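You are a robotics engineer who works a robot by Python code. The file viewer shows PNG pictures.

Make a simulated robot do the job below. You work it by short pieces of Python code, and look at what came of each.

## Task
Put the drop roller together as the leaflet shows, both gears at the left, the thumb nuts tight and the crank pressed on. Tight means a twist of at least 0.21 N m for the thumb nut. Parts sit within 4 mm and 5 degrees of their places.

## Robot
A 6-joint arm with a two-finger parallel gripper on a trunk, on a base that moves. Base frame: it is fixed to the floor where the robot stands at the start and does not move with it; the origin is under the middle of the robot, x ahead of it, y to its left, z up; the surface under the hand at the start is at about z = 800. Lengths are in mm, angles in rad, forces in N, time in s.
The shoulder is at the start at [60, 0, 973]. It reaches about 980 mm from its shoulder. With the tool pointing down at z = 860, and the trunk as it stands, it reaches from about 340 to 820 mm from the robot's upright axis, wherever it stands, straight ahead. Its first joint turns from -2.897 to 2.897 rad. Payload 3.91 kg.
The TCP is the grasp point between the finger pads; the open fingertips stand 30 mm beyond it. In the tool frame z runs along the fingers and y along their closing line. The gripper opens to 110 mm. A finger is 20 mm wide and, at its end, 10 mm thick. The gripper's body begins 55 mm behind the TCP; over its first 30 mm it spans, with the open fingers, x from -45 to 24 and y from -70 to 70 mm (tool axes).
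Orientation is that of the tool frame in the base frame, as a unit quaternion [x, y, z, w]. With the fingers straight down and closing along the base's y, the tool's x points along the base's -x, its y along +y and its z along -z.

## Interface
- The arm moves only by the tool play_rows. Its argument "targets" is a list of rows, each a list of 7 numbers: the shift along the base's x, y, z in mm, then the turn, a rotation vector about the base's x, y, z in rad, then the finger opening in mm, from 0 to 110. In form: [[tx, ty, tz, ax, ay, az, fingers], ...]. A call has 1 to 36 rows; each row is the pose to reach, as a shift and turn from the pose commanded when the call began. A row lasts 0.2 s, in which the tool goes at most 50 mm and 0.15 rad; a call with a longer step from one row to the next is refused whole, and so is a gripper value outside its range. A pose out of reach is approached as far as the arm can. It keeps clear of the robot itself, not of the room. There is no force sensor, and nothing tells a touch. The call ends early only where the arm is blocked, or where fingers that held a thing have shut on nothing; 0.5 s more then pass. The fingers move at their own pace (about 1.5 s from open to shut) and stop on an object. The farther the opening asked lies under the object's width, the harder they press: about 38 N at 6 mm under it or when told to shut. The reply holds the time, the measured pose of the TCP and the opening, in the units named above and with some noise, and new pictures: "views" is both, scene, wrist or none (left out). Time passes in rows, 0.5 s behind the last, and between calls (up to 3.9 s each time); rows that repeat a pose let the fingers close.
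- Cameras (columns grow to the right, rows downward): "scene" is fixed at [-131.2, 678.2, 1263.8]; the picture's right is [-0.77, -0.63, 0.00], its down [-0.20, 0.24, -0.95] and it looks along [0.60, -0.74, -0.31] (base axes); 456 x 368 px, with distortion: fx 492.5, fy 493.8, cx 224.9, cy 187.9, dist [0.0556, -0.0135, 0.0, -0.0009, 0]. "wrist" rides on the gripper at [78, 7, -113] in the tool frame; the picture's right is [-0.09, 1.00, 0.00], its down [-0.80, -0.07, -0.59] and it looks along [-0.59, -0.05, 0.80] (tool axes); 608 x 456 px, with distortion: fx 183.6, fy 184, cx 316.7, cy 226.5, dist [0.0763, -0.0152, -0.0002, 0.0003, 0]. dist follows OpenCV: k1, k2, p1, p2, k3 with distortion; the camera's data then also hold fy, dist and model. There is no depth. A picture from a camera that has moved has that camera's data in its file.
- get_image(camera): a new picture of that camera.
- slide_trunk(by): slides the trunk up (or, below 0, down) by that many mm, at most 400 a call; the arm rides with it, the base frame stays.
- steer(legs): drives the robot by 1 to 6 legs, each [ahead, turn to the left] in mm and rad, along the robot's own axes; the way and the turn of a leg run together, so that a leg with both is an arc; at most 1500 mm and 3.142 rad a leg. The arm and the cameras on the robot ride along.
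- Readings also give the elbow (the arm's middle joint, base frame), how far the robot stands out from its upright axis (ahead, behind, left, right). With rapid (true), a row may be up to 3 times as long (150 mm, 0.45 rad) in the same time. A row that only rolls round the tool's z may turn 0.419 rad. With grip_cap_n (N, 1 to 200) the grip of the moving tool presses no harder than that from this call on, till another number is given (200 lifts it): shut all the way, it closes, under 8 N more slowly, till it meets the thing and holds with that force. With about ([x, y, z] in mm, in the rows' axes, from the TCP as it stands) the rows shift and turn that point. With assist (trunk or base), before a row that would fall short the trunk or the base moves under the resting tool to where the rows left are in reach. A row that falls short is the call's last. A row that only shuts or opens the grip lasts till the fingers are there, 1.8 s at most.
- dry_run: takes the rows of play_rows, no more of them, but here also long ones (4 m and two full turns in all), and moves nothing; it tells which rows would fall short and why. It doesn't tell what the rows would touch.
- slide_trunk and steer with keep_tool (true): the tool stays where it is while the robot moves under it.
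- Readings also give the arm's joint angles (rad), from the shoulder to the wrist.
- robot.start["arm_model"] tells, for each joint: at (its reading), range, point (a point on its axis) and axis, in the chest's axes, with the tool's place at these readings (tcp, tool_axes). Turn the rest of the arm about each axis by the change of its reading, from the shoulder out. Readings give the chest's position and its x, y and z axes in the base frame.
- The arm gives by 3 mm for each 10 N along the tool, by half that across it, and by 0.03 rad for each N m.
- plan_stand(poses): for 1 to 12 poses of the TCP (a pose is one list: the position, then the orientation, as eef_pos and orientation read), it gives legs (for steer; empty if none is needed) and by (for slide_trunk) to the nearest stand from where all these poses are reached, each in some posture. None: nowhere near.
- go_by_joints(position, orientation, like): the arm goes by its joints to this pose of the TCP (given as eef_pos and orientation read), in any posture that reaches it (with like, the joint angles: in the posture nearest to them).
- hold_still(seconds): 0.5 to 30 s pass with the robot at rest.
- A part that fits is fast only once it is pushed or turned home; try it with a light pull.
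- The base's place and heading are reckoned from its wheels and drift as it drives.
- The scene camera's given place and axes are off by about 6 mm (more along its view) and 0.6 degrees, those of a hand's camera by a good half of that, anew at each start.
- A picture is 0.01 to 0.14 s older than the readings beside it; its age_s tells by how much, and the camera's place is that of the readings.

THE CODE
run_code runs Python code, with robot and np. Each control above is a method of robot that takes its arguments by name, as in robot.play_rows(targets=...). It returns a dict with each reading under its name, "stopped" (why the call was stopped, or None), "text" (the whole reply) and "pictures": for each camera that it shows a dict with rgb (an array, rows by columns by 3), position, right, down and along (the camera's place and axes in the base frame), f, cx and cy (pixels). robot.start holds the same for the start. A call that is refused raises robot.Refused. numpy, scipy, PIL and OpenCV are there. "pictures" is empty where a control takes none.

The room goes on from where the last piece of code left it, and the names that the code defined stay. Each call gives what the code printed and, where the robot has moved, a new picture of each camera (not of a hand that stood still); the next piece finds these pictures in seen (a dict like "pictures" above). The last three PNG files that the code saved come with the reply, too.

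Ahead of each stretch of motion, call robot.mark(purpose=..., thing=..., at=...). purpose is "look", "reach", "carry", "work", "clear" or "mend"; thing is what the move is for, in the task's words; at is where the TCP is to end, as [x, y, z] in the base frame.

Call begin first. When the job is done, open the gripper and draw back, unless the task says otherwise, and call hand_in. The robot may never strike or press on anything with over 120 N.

Request:
begin()

```text
The code runs in /workdir/runs/start0.
t: 0.0
eef_pos: [408.5, -126.7, 1143.7]
orientation: [0.001, 1.0, 0.0, 0.0]
opening: 110.2
joint angles: [0.347, -0.091, 0.0, 1.833, 0.0, 1.4, -0.346]
elbow: [58.4, -0.6, 1373.5]
trunk travel left (down, up): [-398.0, 212.0]
robot x, y, heading: [1.8, 1.5, 0.002]
stands out: [460.0, 260.0, 263.0, 263.0]
chest position: [1.0, -1.4, 972.9]
chest axes: [[1.0, 0.0, 0.0], [0.0, 1.0, 0.0], [0.0, 0.0, 1.0]]
at 0 s; pictures: scene, wrist
```

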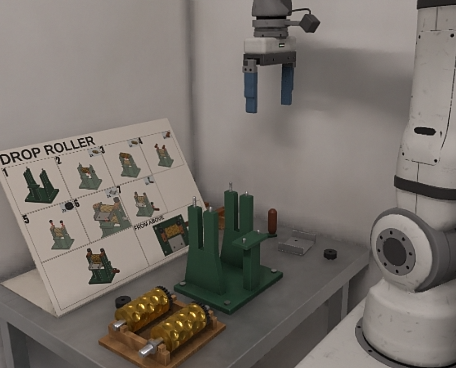

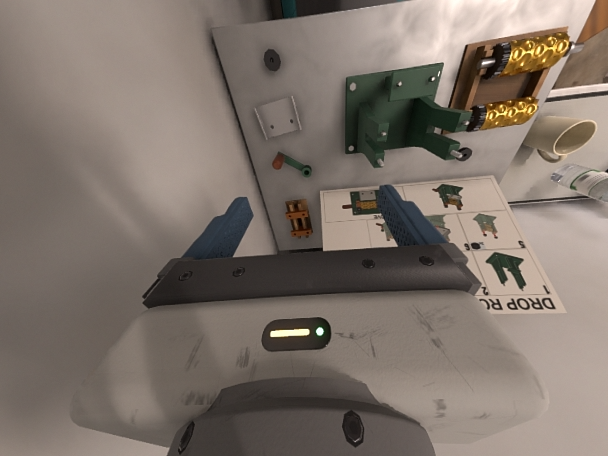

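```python
import numpy as np, cv2, os, json
from PIL import Image
print(robot.start.keys())
for k,v in robot.start.items():
    if k!='pictures': print(k, v)
for c,p in robot.start['pictures'].items():
    print(c,{k:(v if k!='rgb' else v.shape) for k,v in p.items()})
def up(img,name,box=None,s=3):
    a=img if box is None else img[box[1]:box[3],box[0]:box[2]]
    a=cv2.resize(np.ascontiguousarray(a),None,fx=s,fy=s,interpolation=cv2.INTER_CUBIC)
    Image.fromarray(a).save(name)
S=robot.start['pictures']['scene'];W=robot.start['pictures']['wrist']
up(S['rgb'],'a.png',(0,110,230,330),5)
up(S['rgb'],'b.png',(90,160,360,368),5)
up(W['rgb'],'c.png',(220,0,608,320),3.5)
print(os.listdir('.'))
```

```text
dict_keys(['stopped', 'text', 't', 'eef_pos', 'orientation', 'opening', 'joint angles', 'elbow', 'trunk travel left (down, up)', 'robot x, y, heading', 'stands out', 'chest position', 'chest axes', 'pictures', 'arm_model'])
stopped None
text t: 0.0
eef_pos: [408.5, -126.7, 1143.7]
orientation: [0.001, 1.0, 0.0, 0.0]
opening: 110.2
joint angles: [0.347, -0.091, 0.0, 1.833, 0.0, 1.4, -0.346]
elbow: [58.4, -0.6, 1373.5]
trunk travel left (down, up): [-398.0, 212.0]
robot x, y, heading: [1.8, 1.5, 0.002]
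stands out: [460.0, 260.0, 263.0, 263.0]
chest position: [1.0, -1.4, 972.9]
chest axes: [[1.0, 0.0, 0.0], [0.0, 1.0, 0.0], [0.0, 0.0, 1.0]]
t 0.0
eef_pos [408.5, -126.7, 1143.7]
orientation [0.001, 1.0, 0.0, 0.0]
opening 110.2
joint angles [0.347, -0.091, 0.0, 1.833, 0.0, 1.4, -0.346]
elbow [58.4, -0.6, 1373.5]
trunk travel left (down, up) [-398.0, 212.0]
robot x, y, heading [1.8, 1.5, 0.002]
stands out [460.0, 260.0, 263.0, 263.0]
chest position [1.0, -1.4, 972.9]
chest axes [[1.0, 0.0, 0.0], [0.0, 1.0, 0.0], [0.0, 0.0, 1.0]]
arm_model {'at': [0.34715, -0.09076, 0.0, 1.83225, -0.00052, 1.39958, -0.34627], 'range': [[-2.86234, 2.86234], [-1.46608, 2.05949], [0.0, 0.0], [0.03491, 2.56563], [-2.86234, 2.86234], [-2.00713, 2.00713], [-3.00197, 3.00197]], 'point': [[60.0, 0.0, -159.8], [60.0, 0.0, 0.2], [49.7, 3.7, 119.7], [61.3, -0.5, 401.9], [177.0, -42.4, 419.1], [410.2, -126.7, 376.3], [410.2, -126.8, 306.3]], 'axis': [[0.0, 0.0, -1.0], [0.3402, 0.9404, 0.0], [0.0, 0.0, 0.0], [0.3402, 0.9404, 0.0], [0.9267, -0.3352, -0.1698], [0.3401, 0.9404, -0.0005], [0.0003, -0.0006, -1.0]], 'slides': [False, False, False, False, False, False, False], 'tcp': [410.2, -126.8, 171.3], 'tool_axes': [[-1.0, 0.0006, -0.0003], [0.0006, 1.0, -0.0006], [0.0003, -0.0006, -1.0]]}
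scene {'position': array([-131.2,  678.2, 1263.8]), 'right': array([-0.7748, -0.6322,  0.    ]), 'down': array([-0.1953,  0.2393, -0.9511]), 'along': array([ 0.6013, -0.7369, -0.3089]), 'f': 492.5, 'cx': 224.9, 'cy': 187.9, 'fy': 493.8, 'dist': array([ 0.0556, -0.0135,  0.    , -0.0009,  0.    ]), 'model': 'radial', 'age_s': 0.05, 'rgb': (368, 456, 3)}
wrist {'position': array([ 332.5, -119.4, 1256.1]), 'right': array([ 0.0897,  0.996 , -0.0014]), 'down': array([ 0.8009, -0.0713,  0.5946]), 'along': array([ 0.5921, -0.0544, -0.8041]), 'f': 183.6, 'cx': 316.7, 'cy': 226.5, 'fy': 184.0, 'dist': array([ 0.0763, -0.0152, -0.0002,  0.0003,  0.    ]), 'model': 'radial', 'age_s': 0.037, 'rgb': (456, 608, 3)}
['now.json', '.link', '.new', 'a.png', '.mark', 'c.png', '.shown', 'printed.txt', 'pics', 'b.png']
at 0 s; pictures: a.png, b.png, c.png
```

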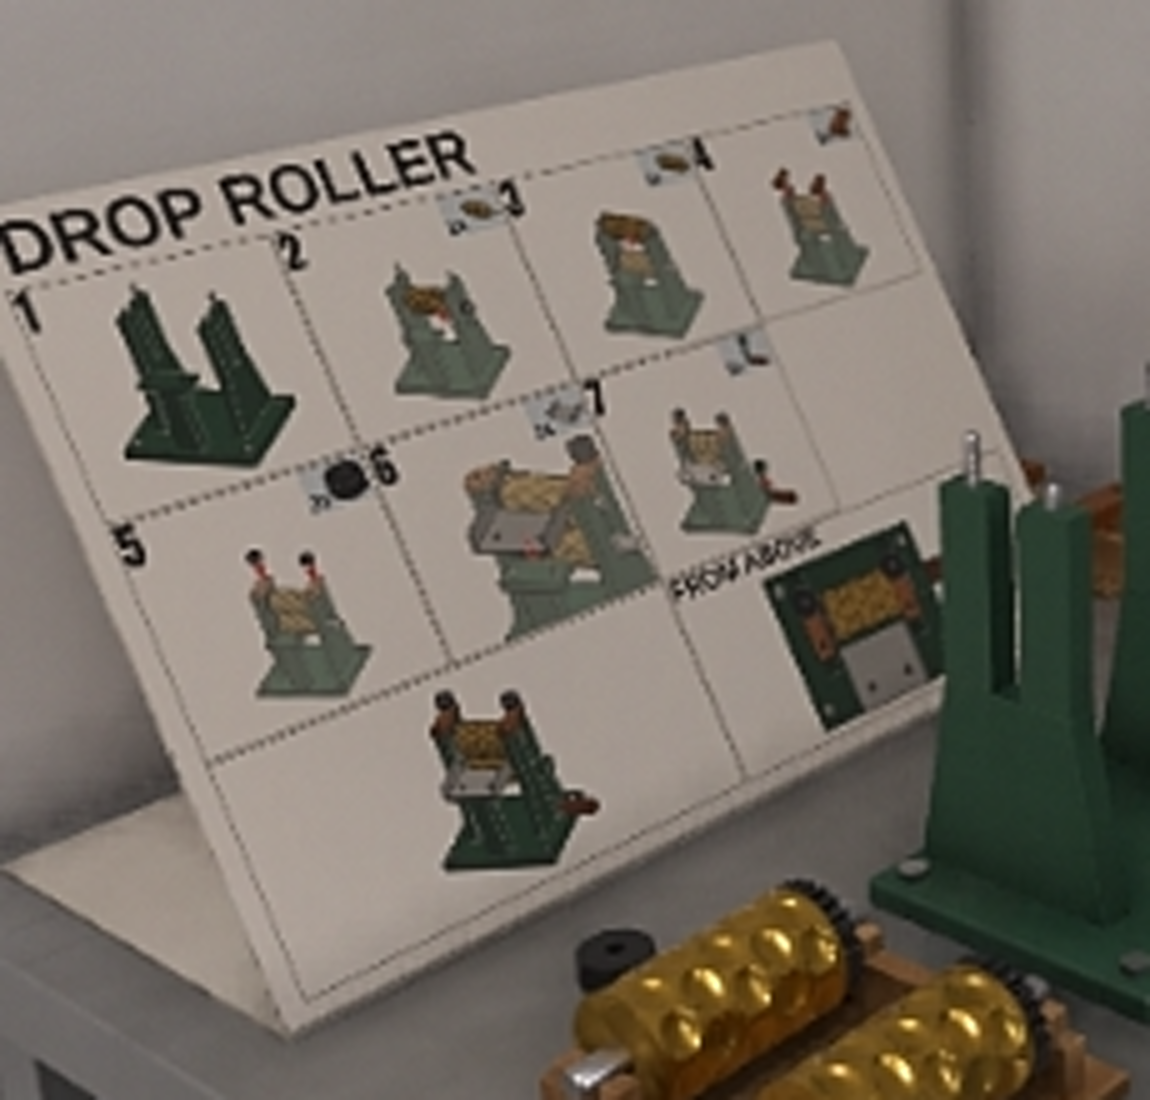

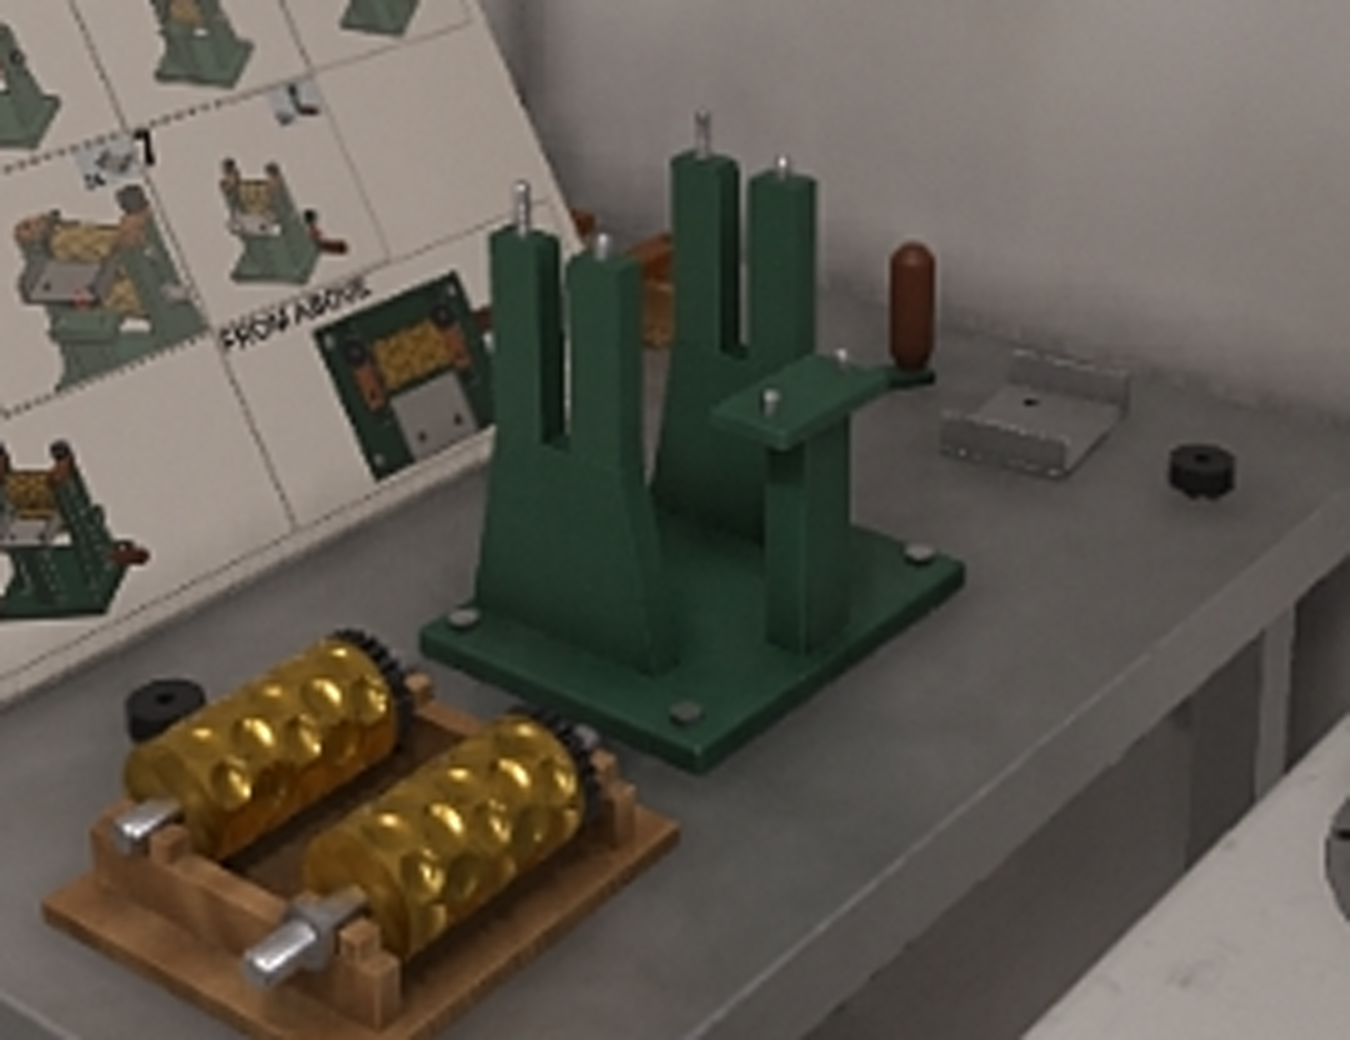

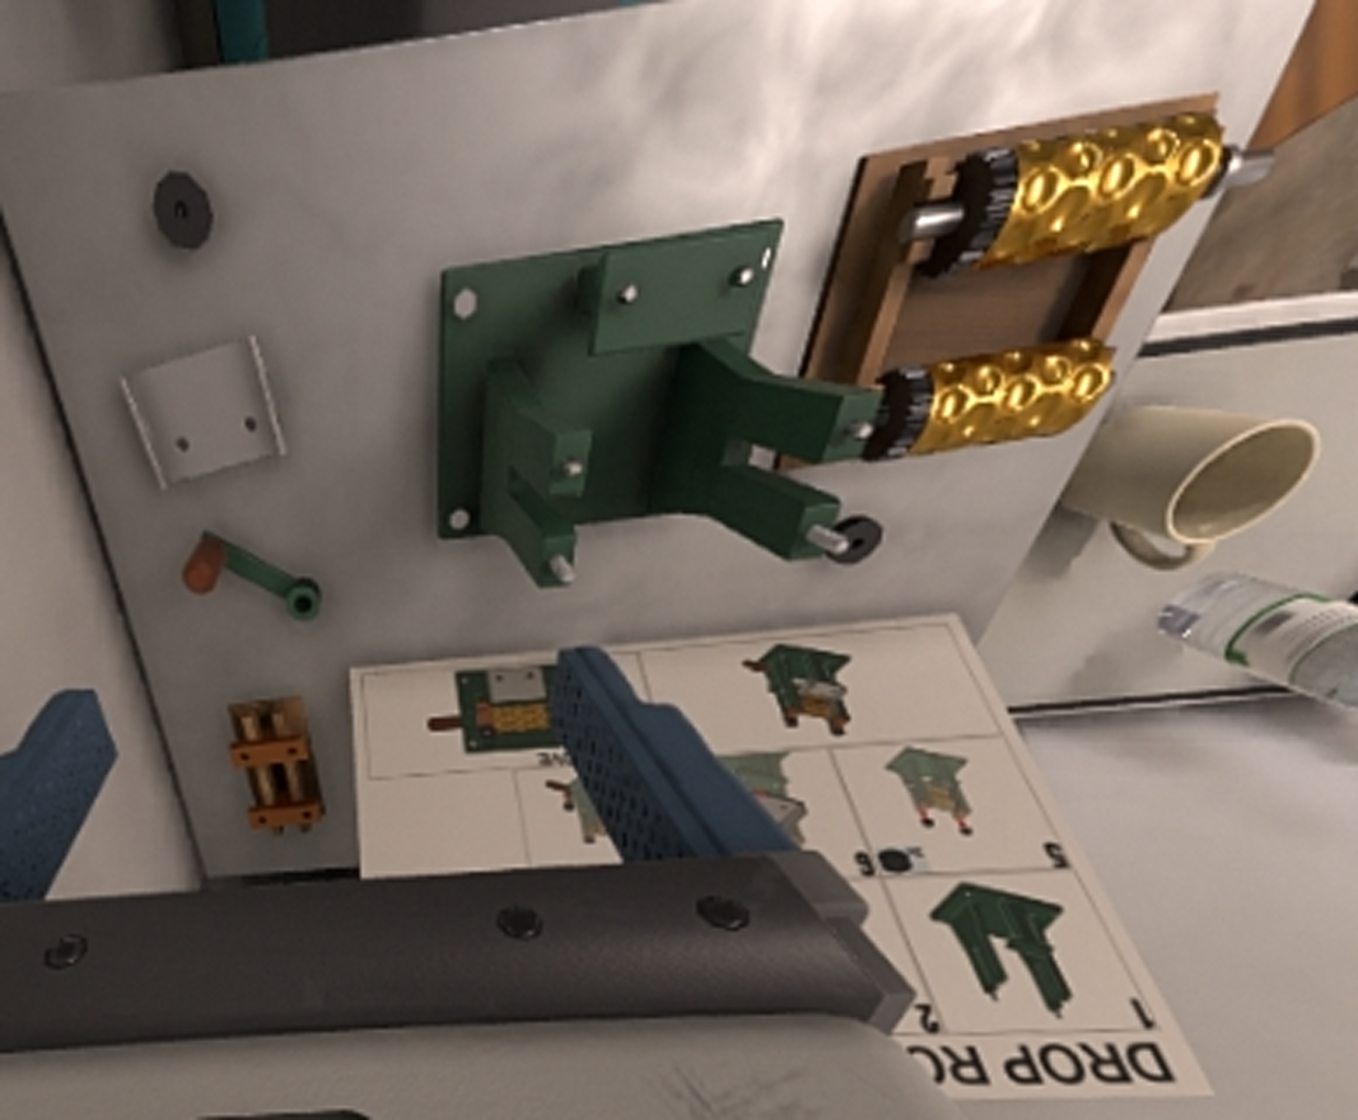

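```python
from scipy.spatial.transform import Rotation as Rot
def grab(cam,n=8):
    ps=[robot.get_image(camera=cam) for i in range(n)]
    ps=[p['pictures'][cam] for p in ps]
    P=dict(ps[-1])
    P['rgbf']=np.mean([p['rgb'].astype(np.float32) for p in ps],0)
    P['rgb']=np.clip(P['rgbf']+0.5,0,255).astype(np.uint8)
    for k in ['position','right','down','along']:
        P[k]=np.mean([p[k] for p in ps],0)
    return P
r=robot.get_image(camera='scene'); print({k:v for k,v in r.items() if k!='pictures'})
S0=grab('scene',16);W0=grab('wrist',16)
def K(P): return np.array([[P['f'],0,P['cx']],[0,P['fy'],P['cy']],[0,0,1.]])
def RR(P):
    M=np.array([P['right'],P['down'],P['along']]);u,s,vt=np.linalg.svd(M);return u@vt
def ray(P,uv):
    q=cv2.undistortPointsIter(np.array([[uv]],float),K(P),np.array(P['dist'],float),None,None,(cv2.TERM_CRITERIA_COUNT|cv2.TERM_CRITERIA_EPS,100,1e-9))[0,0]
    d=RR(P).T@np.array([q[0],q[1],1]);return np.array(P['position'],float),d/np.linalg.norm(d)
def onz(P,uv,z):
    o,d=ray(P,uv);return o+d*(z-o[2])/d[2]
def proj(P,X):
    X=np.atleast_2d(np.array(X,float));c=(X-P['position'])@RR(P).T
    return cv2.projectPoints(c,np.zeros(3),np.zeros(3),K(P),np.array(P['dist'],float))[0][:,0]
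def tri(*obs):
    A=np.zeros((3,3));b=np.zeros(3);L=[]
    for P,uv in obs:
        o,d=ray(P,uv);M=np.eye(3)-np.outer(d,d);A+=M;b+=M@o;L.append((o,M))
    X=np.linalg.solve(A,b);return X.round(1),[round(float(np.linalg.norm(M@(X-o))),1) for o,M in L]
src=np.float32([[10,290],[850,100],[1060,560],[305,1000]])/5+np.float32([0,110])-0.4
H=cv2.getPerspectiveTransform(src,np.float32([[20,20],[1380,20],[1380,1000],[20,1000]]))
im=cv2.warpPerspective(S0['rgbf'],H,(1400,1050),flags=cv2.INTER_LANCZOS4)
Image.fromarray(np.clip(im*1.4,0,255).astype(np.uint8)).save('a.png')
up(np.rot90(W0['rgb'][170:320,315:570],2),'b.png',None,5)
up(np.rot90(W0['rgb'][40:245,240:335],2),'c.png',None,6)
```

```text
{'stopped': None, 'text': 'taken', 'taken': ''}
at 0 s; pictures: a.png, b.png, c.png
```

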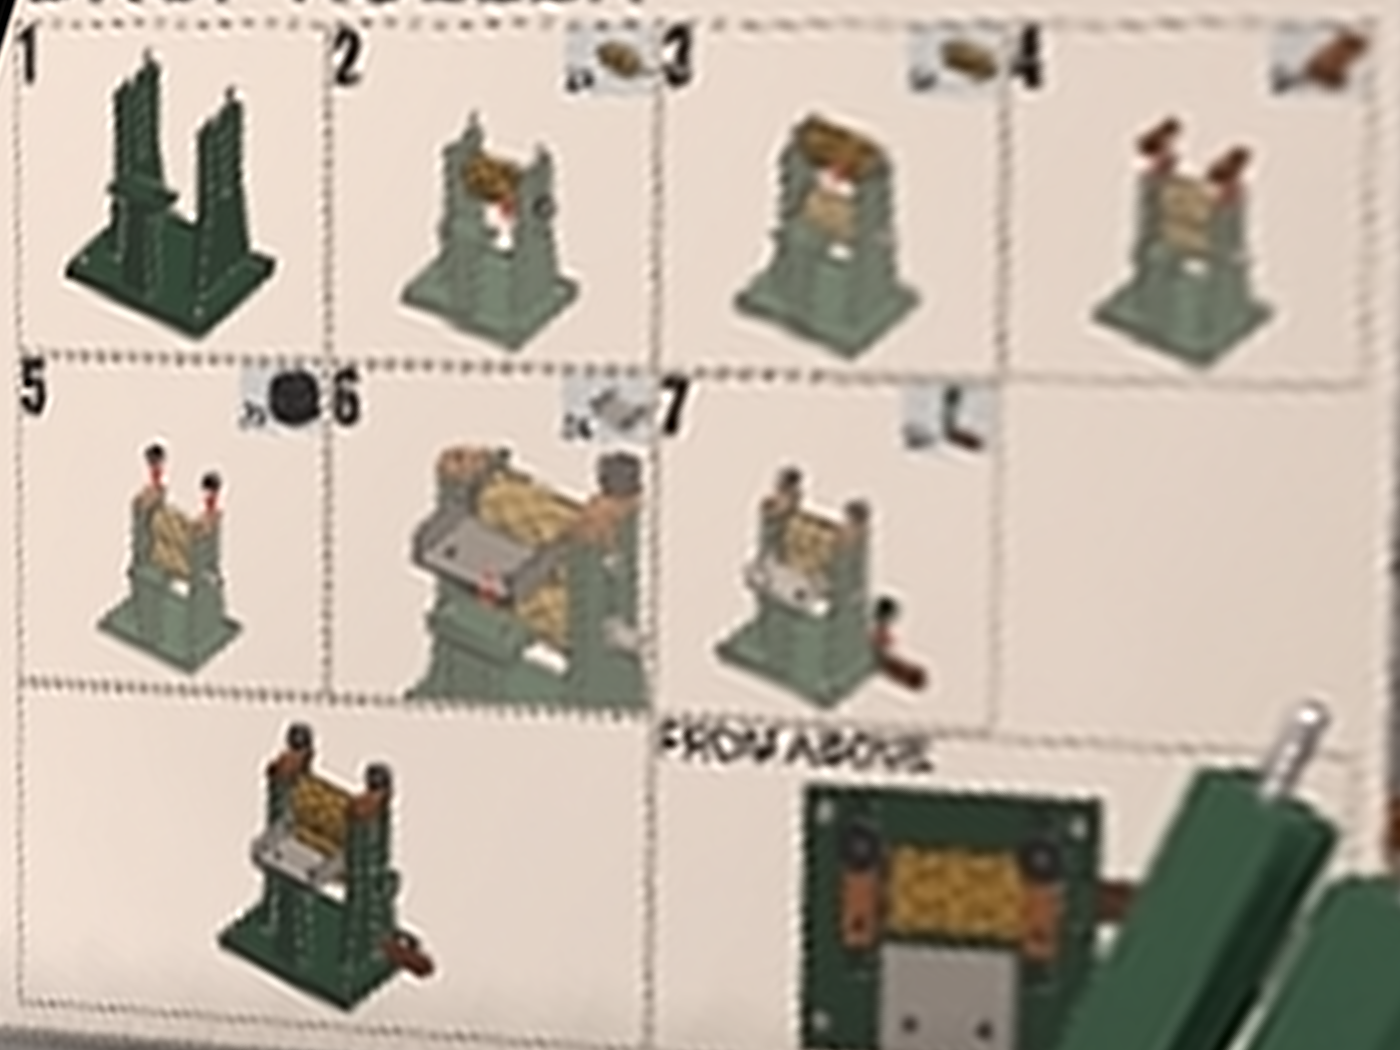

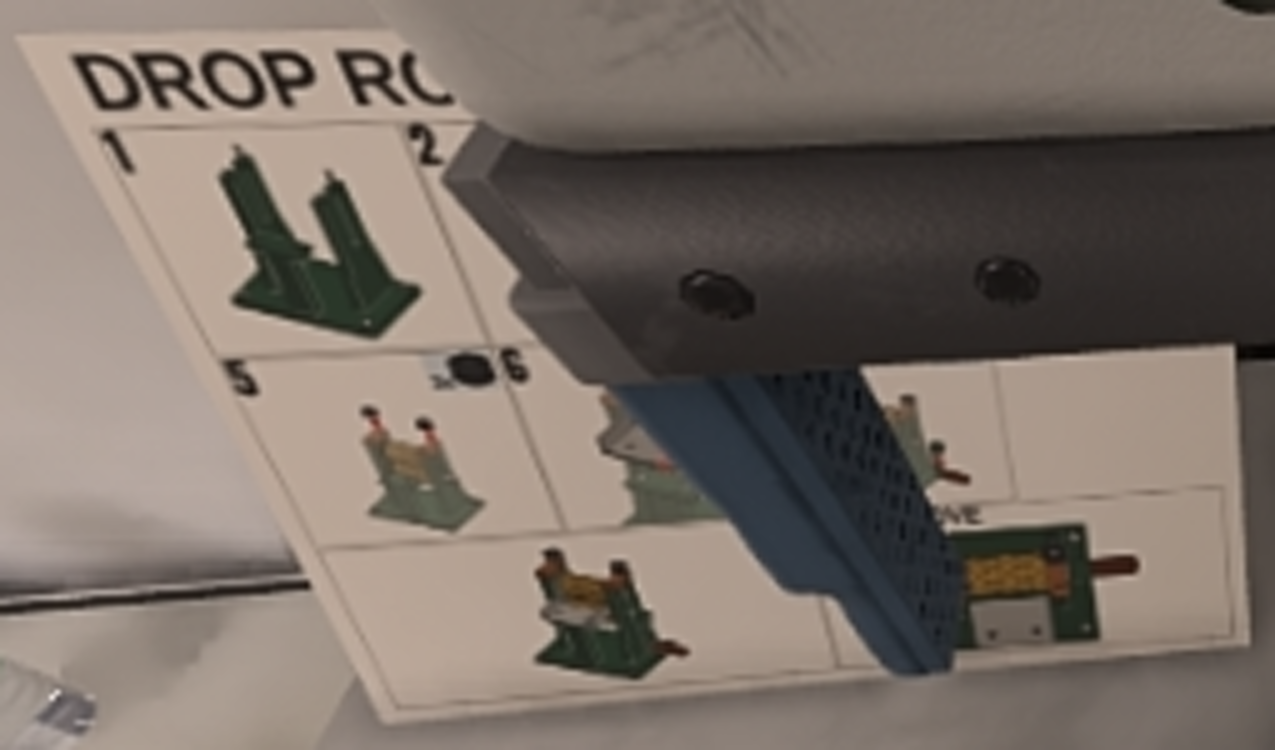

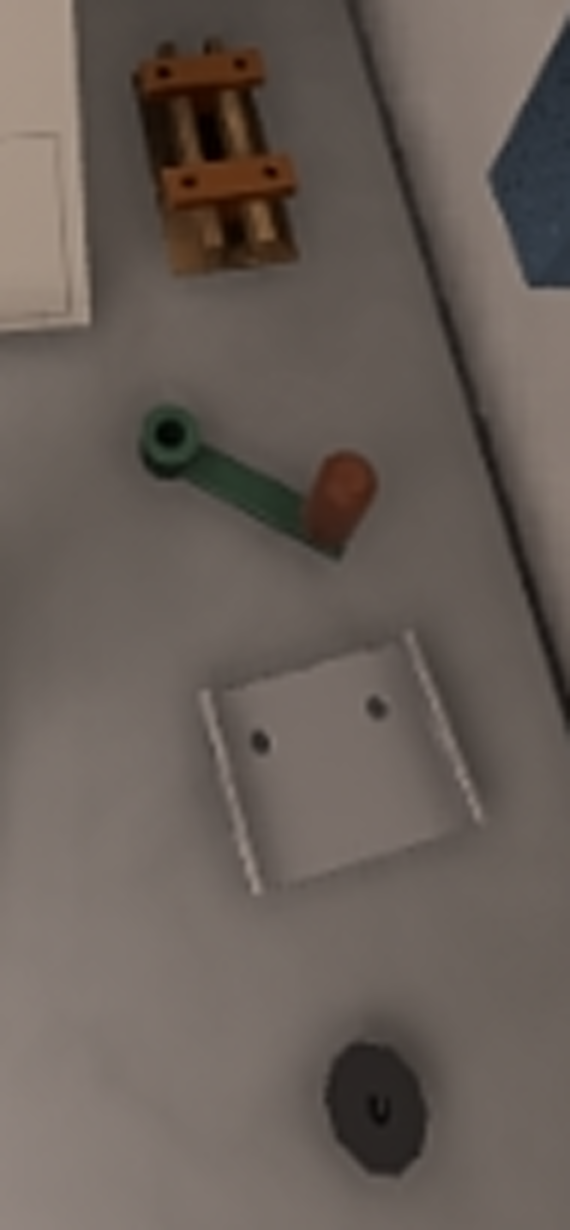

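```python
def zoom(P,box,name,s=None,gain=1.0,gamma=1.0,pts=None,lines=None,step=10):
    img=P['rgbf'] if 'rgbf' in P else P['rgb'].astype(np.float32)
    x0,y0,x1,y1=[int(b) for b in box]
    x0=max(x0,0);y0=max(y0,0);x1=min(x1,img.shape[1]);y1=min(y1,img.shape[0])
    if s is None: s=max(1,int(min(1300/(x1-x0),1050/(y1-y0))))
    a=cv2.resize(img[y0:y1,x0:x1],None,fx=s,fy=s,interpolation=cv2.INTER_CUBIC)
    a=(255*np.clip(a*gain/255,0,1)**gamma).astype(np.uint8).copy()
    T=lambda u,v:(int(round((u-x0+.5)*s-.5)),int(round((v-y0+.5)*s-.5)))
    for u in range((x0//step+1)*step,x1,step):
        X=T(u,0)[0];cv2.line(a,(X,0),(X,8),(255,255,0),1);cv2.putText(a,str(u),(X-12,22),0,0.4,(255,255,0),1)
        for v in range((y0//step+1)*step,y1,step): cv2.circle(a,T(u,v),1,(255,255,0),-1)
    for v in range((y0//step+1)*step,y1,step):
        Y=T(0,v)[1];cv2.line(a,(0,Y),(8,Y),(255,255,0),1);cv2.putText(a,str(v),(10,Y+4),0,0.4,(255,255,0),1)
    if pts is not None:
        for u,v in proj(P,pts): cv2.drawMarker(a,T(u,v),(255,0,255),cv2.MARKER_CROSS,9,1)
    if lines is not None:
        for L in lines:
            L=np.array(L,float);Q=np.vstack([np.linspace(L[i],L[i+1],6) for i in range(len(L)-1)])
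            q=proj(P,Q)
            if np.abs(q).max()<5000: cv2.polylines(a,[np.int32([T(*p) for p in q])],False,(255,0,255),1,cv2.LINE_AA)
    Image.fromarray(a).save(name);print(name,'box',(x0,y0),'s',s)
zoom(S0,(165,175,295,320),'a.png',8,gamma=.7)
zoom(W0,(335,55,485,175),'b.png',9,gamma=.7)
zoom(S0,(90,275,235,368),'c.png',9,gamma=.7)
```

```text
a.png box (165, 175) s 8
b.png box (335, 55) s 9
c.png box (90, 275) s 9
at 0 s; pictures: a.png, b.png, c.png
```

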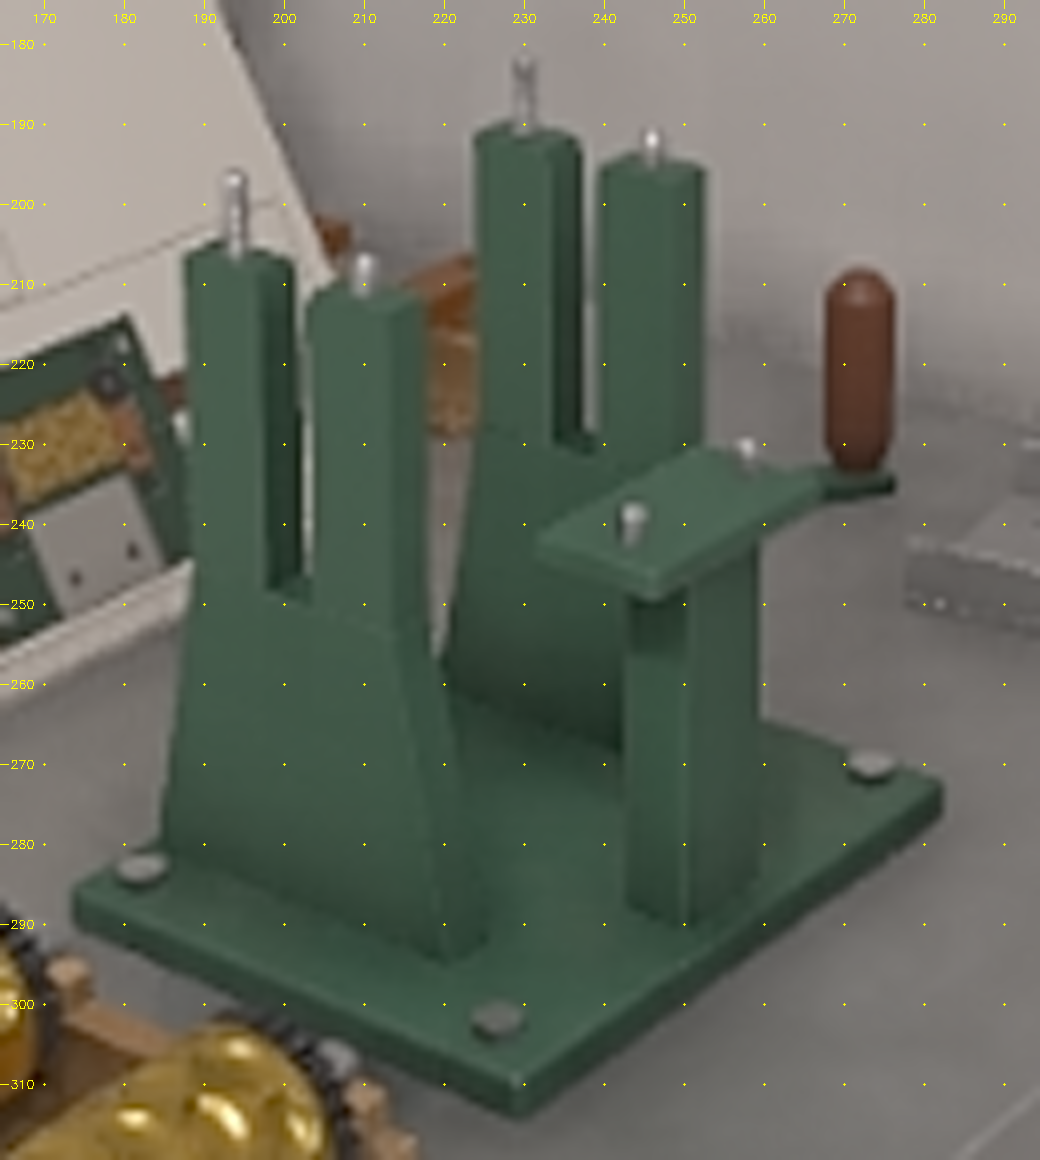

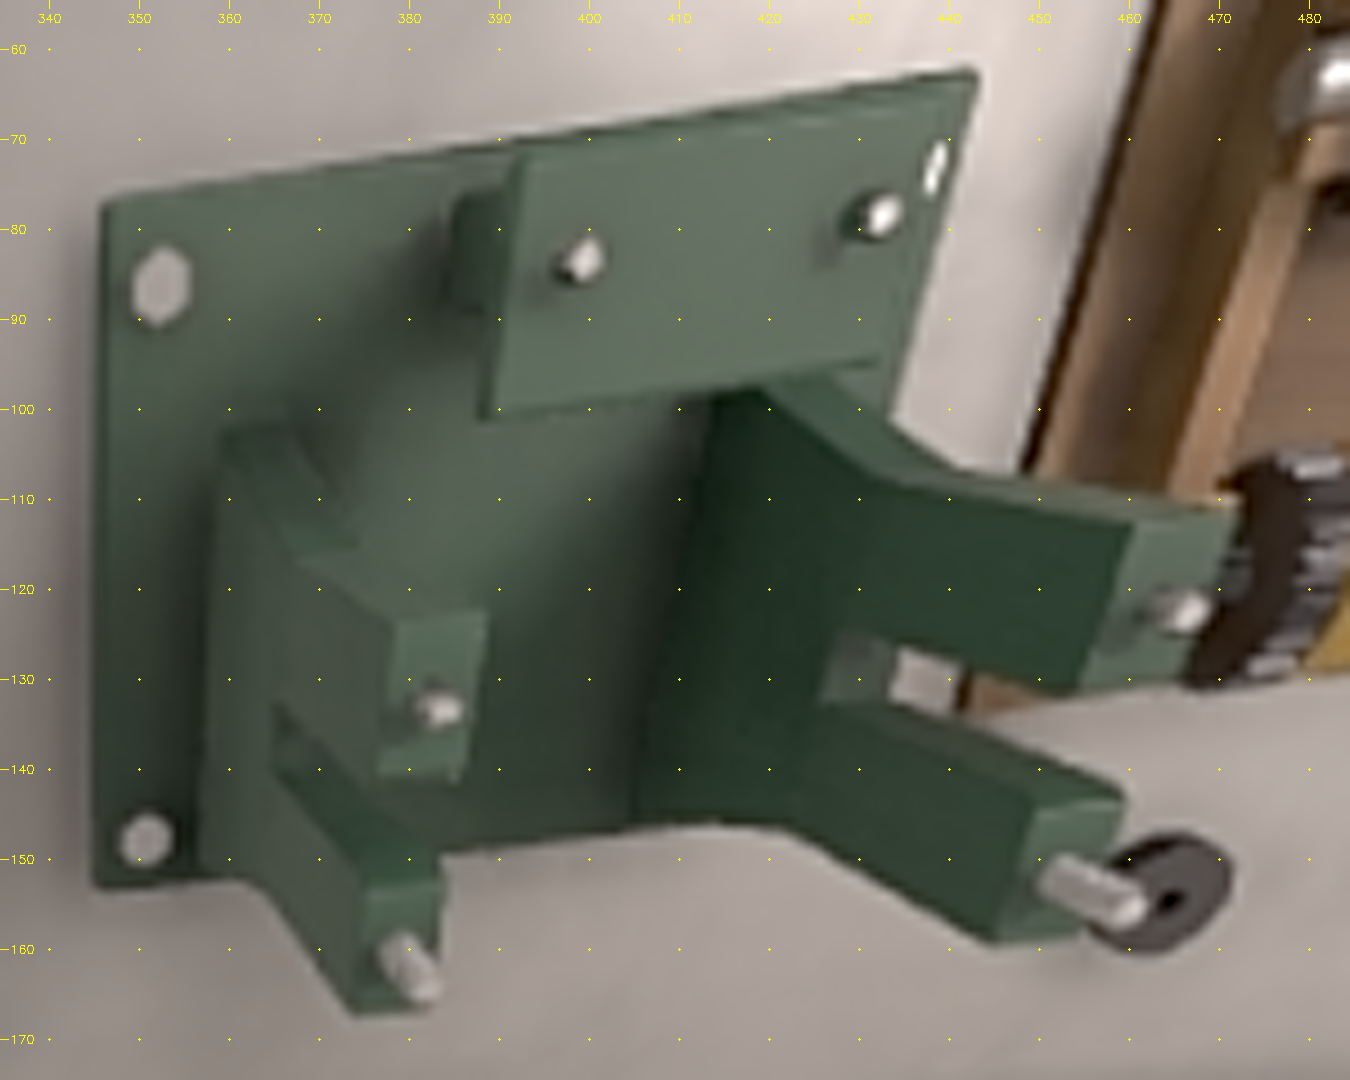

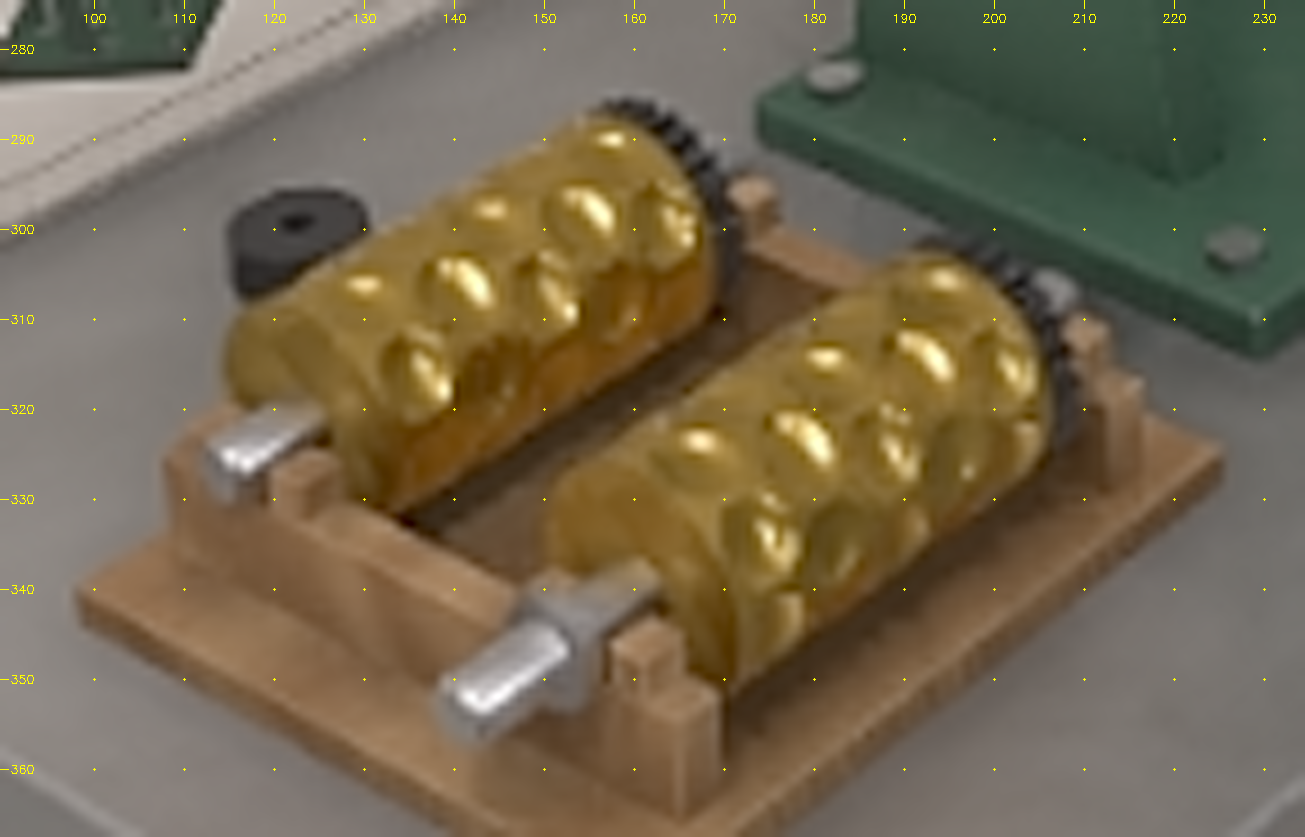

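```python
pairs={'studL':((193.7,196.3),(460,155.3)),'pinL':((210,206.7),(466.5,122.3)),'studR':((230,181.8),(381.7,164.3)),'pinR':((246,191.3),(383.8,133.3)),
'tpinL':((243.7,238.2),(432.7,78.2)),'tpinR':((257.8,229.8),(399.7,83)),'boltFR':((273.3,269.8),(352.5,86.4)),'cornFR':((282.5,272.5),(346.3,77)),'cornFL':((229.7,310),(443.2,62.3)),
'nut1':((122.5,299.3),(464.6,154.5))}
for k,(a,b) in pairs.items(): print(k,tri((S0,a),(W0,b)))
zoom(W0,(435,15,595,145),'a.png',8,gamma=.7)
zoom(S0,(255,195,355,275),'b.png',12,gamma=.7)
zoom(W0,(255,140,335,245),'c.png',10,gamma=.7)
```

```text
studL (array([431.4,  74.2, 980. ]), [1.3, 1.3])
pinL (array([393.2,  74. , 969.2]), [1.6, 1.6])
studR (array([432.6, -31.4, 980.8]), [2.1, 2.1])
pinR (array([393.8, -31. , 970.1]), [1.9, 1.9])
tpinL (array([343.3,  42.9, 913.9]), [1.2, 1.2])
tpinR (array([343.8,  -1.3, 915.1]), [1.9, 1.9])
boltFR (array([341.7, -53. , 815.1]), [1.5, 1.5])
cornFR (array([327.4, -64. , 809.6]), [1.5, 1.5])
cornFL (array([326.1, 104. , 807.9]), [0.5, 0.5])
nut1 (array([489.5, 200. , 811.7]), [0.3, 0.3])
a.png box (435, 15) s 8
b.png box (255, 195) s 12
c.png box (255, 140) s 10
at 0 s; pictures: a.png, b.png, c.png
```

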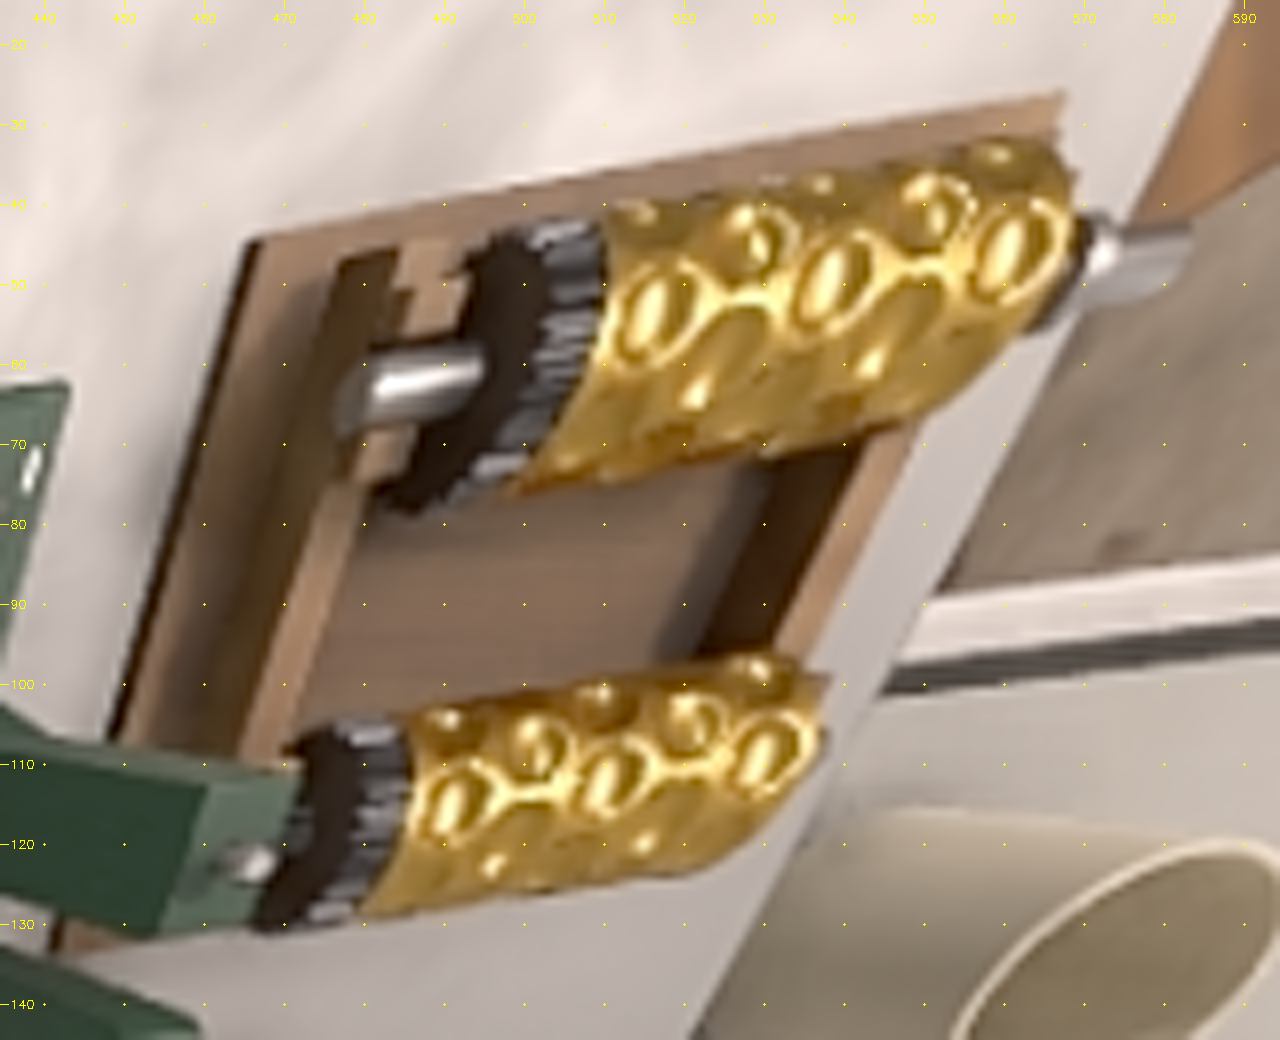

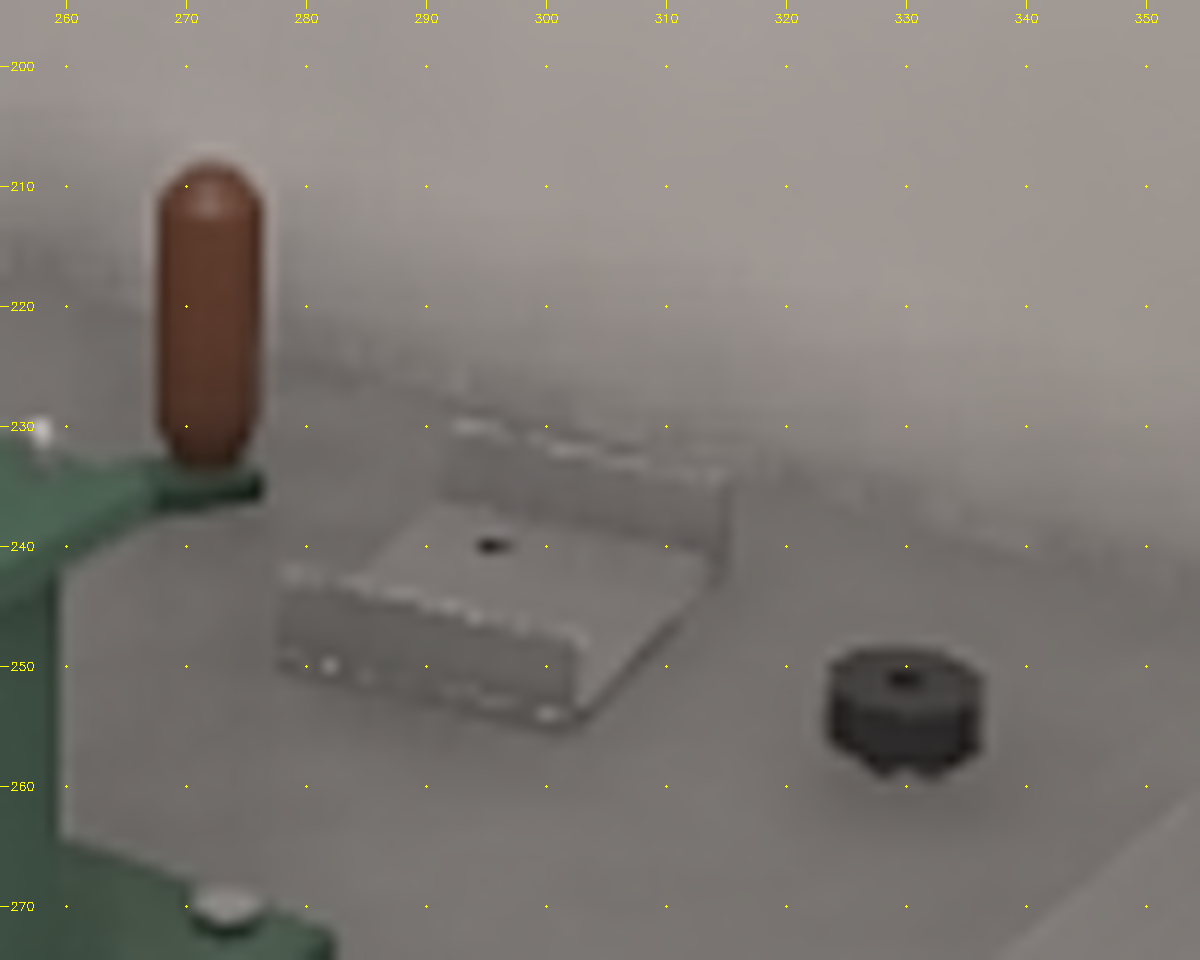

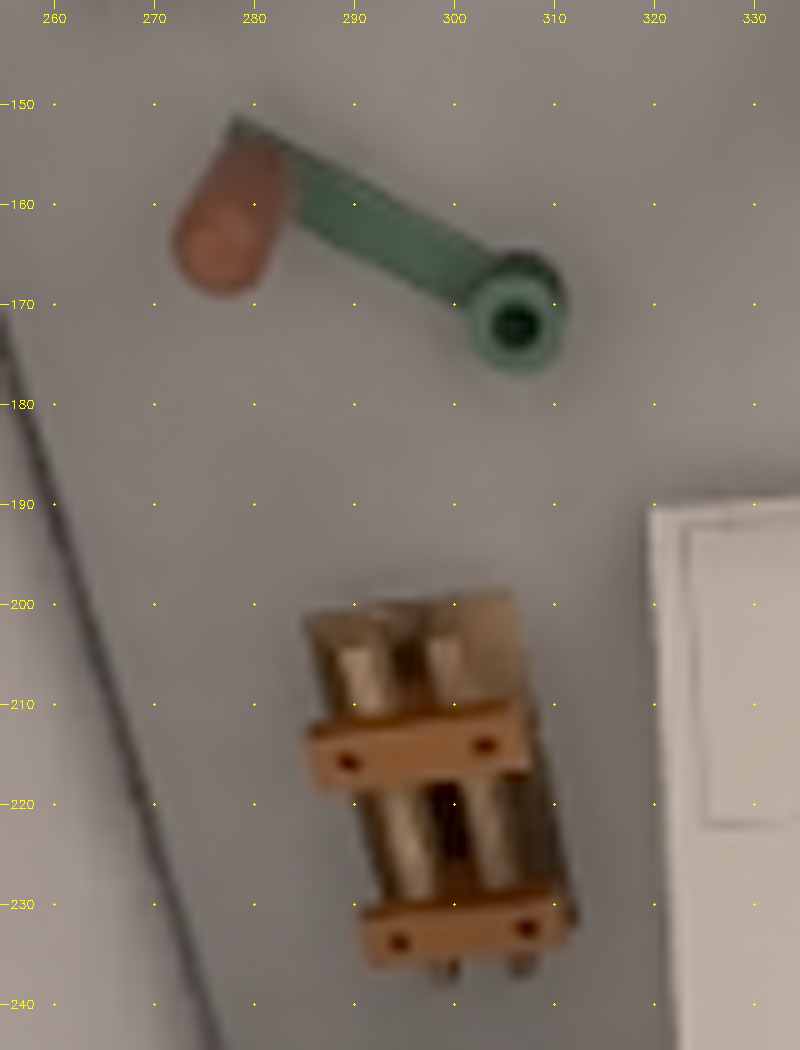

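```python
pairs={'handle':((272,210.5),(276.5,164)),'nut2':((329.8,251),(271.6,59.6)),'trayholeR':((295.5,240),(271.7,126.5)),
'trayLfar':((277.7,242),(300.3,129.3)),'trayLnear':((303,247.7),(292,96)),'trayRfar':((292,229.8),(266.5,139.5)),'trayRnear':((315.5,234.3),(254.3,107.5)),
'cradleFR':((225.3,324.7),(467,44.5)),'stubend':((142,353),(580.5,47)),'r1 shaft R end':((207,307.5),(478.5,64))}
for k,(a,b) in pairs.items(): print(k,tri((S0,a),(W0,b)))
for k,uv,z in [('hub',(306.2,172.2),825),('cap1a',(289.4,215.8),835),('cap1b',(303.1,214.1),835),('cap2a',(294.5,233.8),835),('cap2b',(307.3,232.4),835),
 ('wall',(255,173),800),('wall',(276,243),800),('wall',(214,28),800),('leaflet',(319.5,190.5),800),('leaflet',(493,175),800),('tableL',(585,15),800),('tableL',(505,177),800),('cradleFL',(567.5,26),806)]:
    print(k,onz(W0,uv,z).round(1))
print('leaflet TL',tri((S0,(0-8,152)),(W0,(566,313))), 'BL',tri((S0,(57.5,316)),(W0,(493,175))))
print(robot.start['arm_model'])
zoom(W0,(240,30,320,150),'a.png',9,gamma=.7)
zoom(S0,(75,185,205,290),'b.png',10,gamma=.8)
zoom(S0,(225,0,335,125),'c.png',8,gamma=.8)
```

```text
handle (array([ 453.7, -214.2,  864.1]), [2.8, 2.8])
nut2 (array([ 294.1, -193.6,  818.5]), [1.6, 1.6])
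trayholeR (array([ 392.9, -220.9,  805.8]), [2.1, 2.1])
trayLfar (array([ 400.9, -159.4,  819.8]), [2.2, 2.2])
trayLnear (array([ 344.3, -167.7,  820.3]), [0.7, 0.7])
trayRfar (array([ 412.9, -235.2,  820.8]), [1.1, 1.1])
trayRnear (array([ 356.3, -243.2,  822.6]), [1.2, 1.2])
cradleFR (array([308.2, 137.7, 804. ]), [0.6, 0.6])
stubend (array([330.7, 296.7, 832.1]), [1.3, 1.3])
r1 shaft R end (array([335.9, 150.6, 830.9]), [0.8, 0.8])
hub [ 487.7 -159.1  825. ]
cap1a [ 599.9 -218.9  835. ]
cap1b [ 597.7 -180.9  835. ]
cap2a [ 663.3 -215.2  835. ]
cap2b [ 661.5 -177.2  835. ]
wall [ 488.3 -289.9  800. ]
wall [ 723.7 -290.   800. ]
wall [ 247.9 -282.9  800. ]
leaflet [ 549.2 -132.   800. ]
leaflet [551.2 292.4 800. ]
tableL [291.5 310.9 800. ]
tableL [559.6 322.2 800. ]
cradleFL [303.  285.5 806. ]
leaflet TL (array([ 701.5,  287.7, 1061. ]), [2.2, 2.2]) BL (array([549.8, 290.7, 800.8]), [1.0, 1.0])
{'at': [0.34715, -0.09076, 0.0, 1.83225, -0.00052, 1.39958, -0.34627], 'range': [[-2.86234, 2.86234], [-1.46608, 2.05949], [0.0, 0.0], [0.03491, 2.56563], [-2.86234, 2.86234], [-2.00713, 2.00713], [-3.00197, 3.00197]], 'point': [[60.0, 0.0, -159.8], [60.0, 0.0, 0.2], [49.7, 3.7, 119.7], [61.3, -0.5, 401.9], [177.0, -42.4, 419.1], [410.2, -126.7, 376.3], [410.2, -126.8, 306.3]], 'axis': [[0.0, 0.0, -1.0], [0.3402, 0.9404, 0.0], [0.0, 0.0, 0.0], [0.3402, 0.9404, 0.0], [0.9267, -0.3352, -0.1698], [0.3401, 0.9404, -0.0005], [0.0003, -0.0006, -1.0]], 'slides': [False, False, False, False, False, False, False], 'tcp': [410.2, -126.8, 171.3], 'tool_axes': [[-1.0, 0.0006, -0.0003], [0.0006, 1.0, -0.0006], [0.0003, -0.0006, -1.0]]}
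a.png box (240, 30) s 9
b.png box (75, 185) s 10
c.png box (225, 0) s 8
at 0 s; pictures: a.png, b.png, c.png
```

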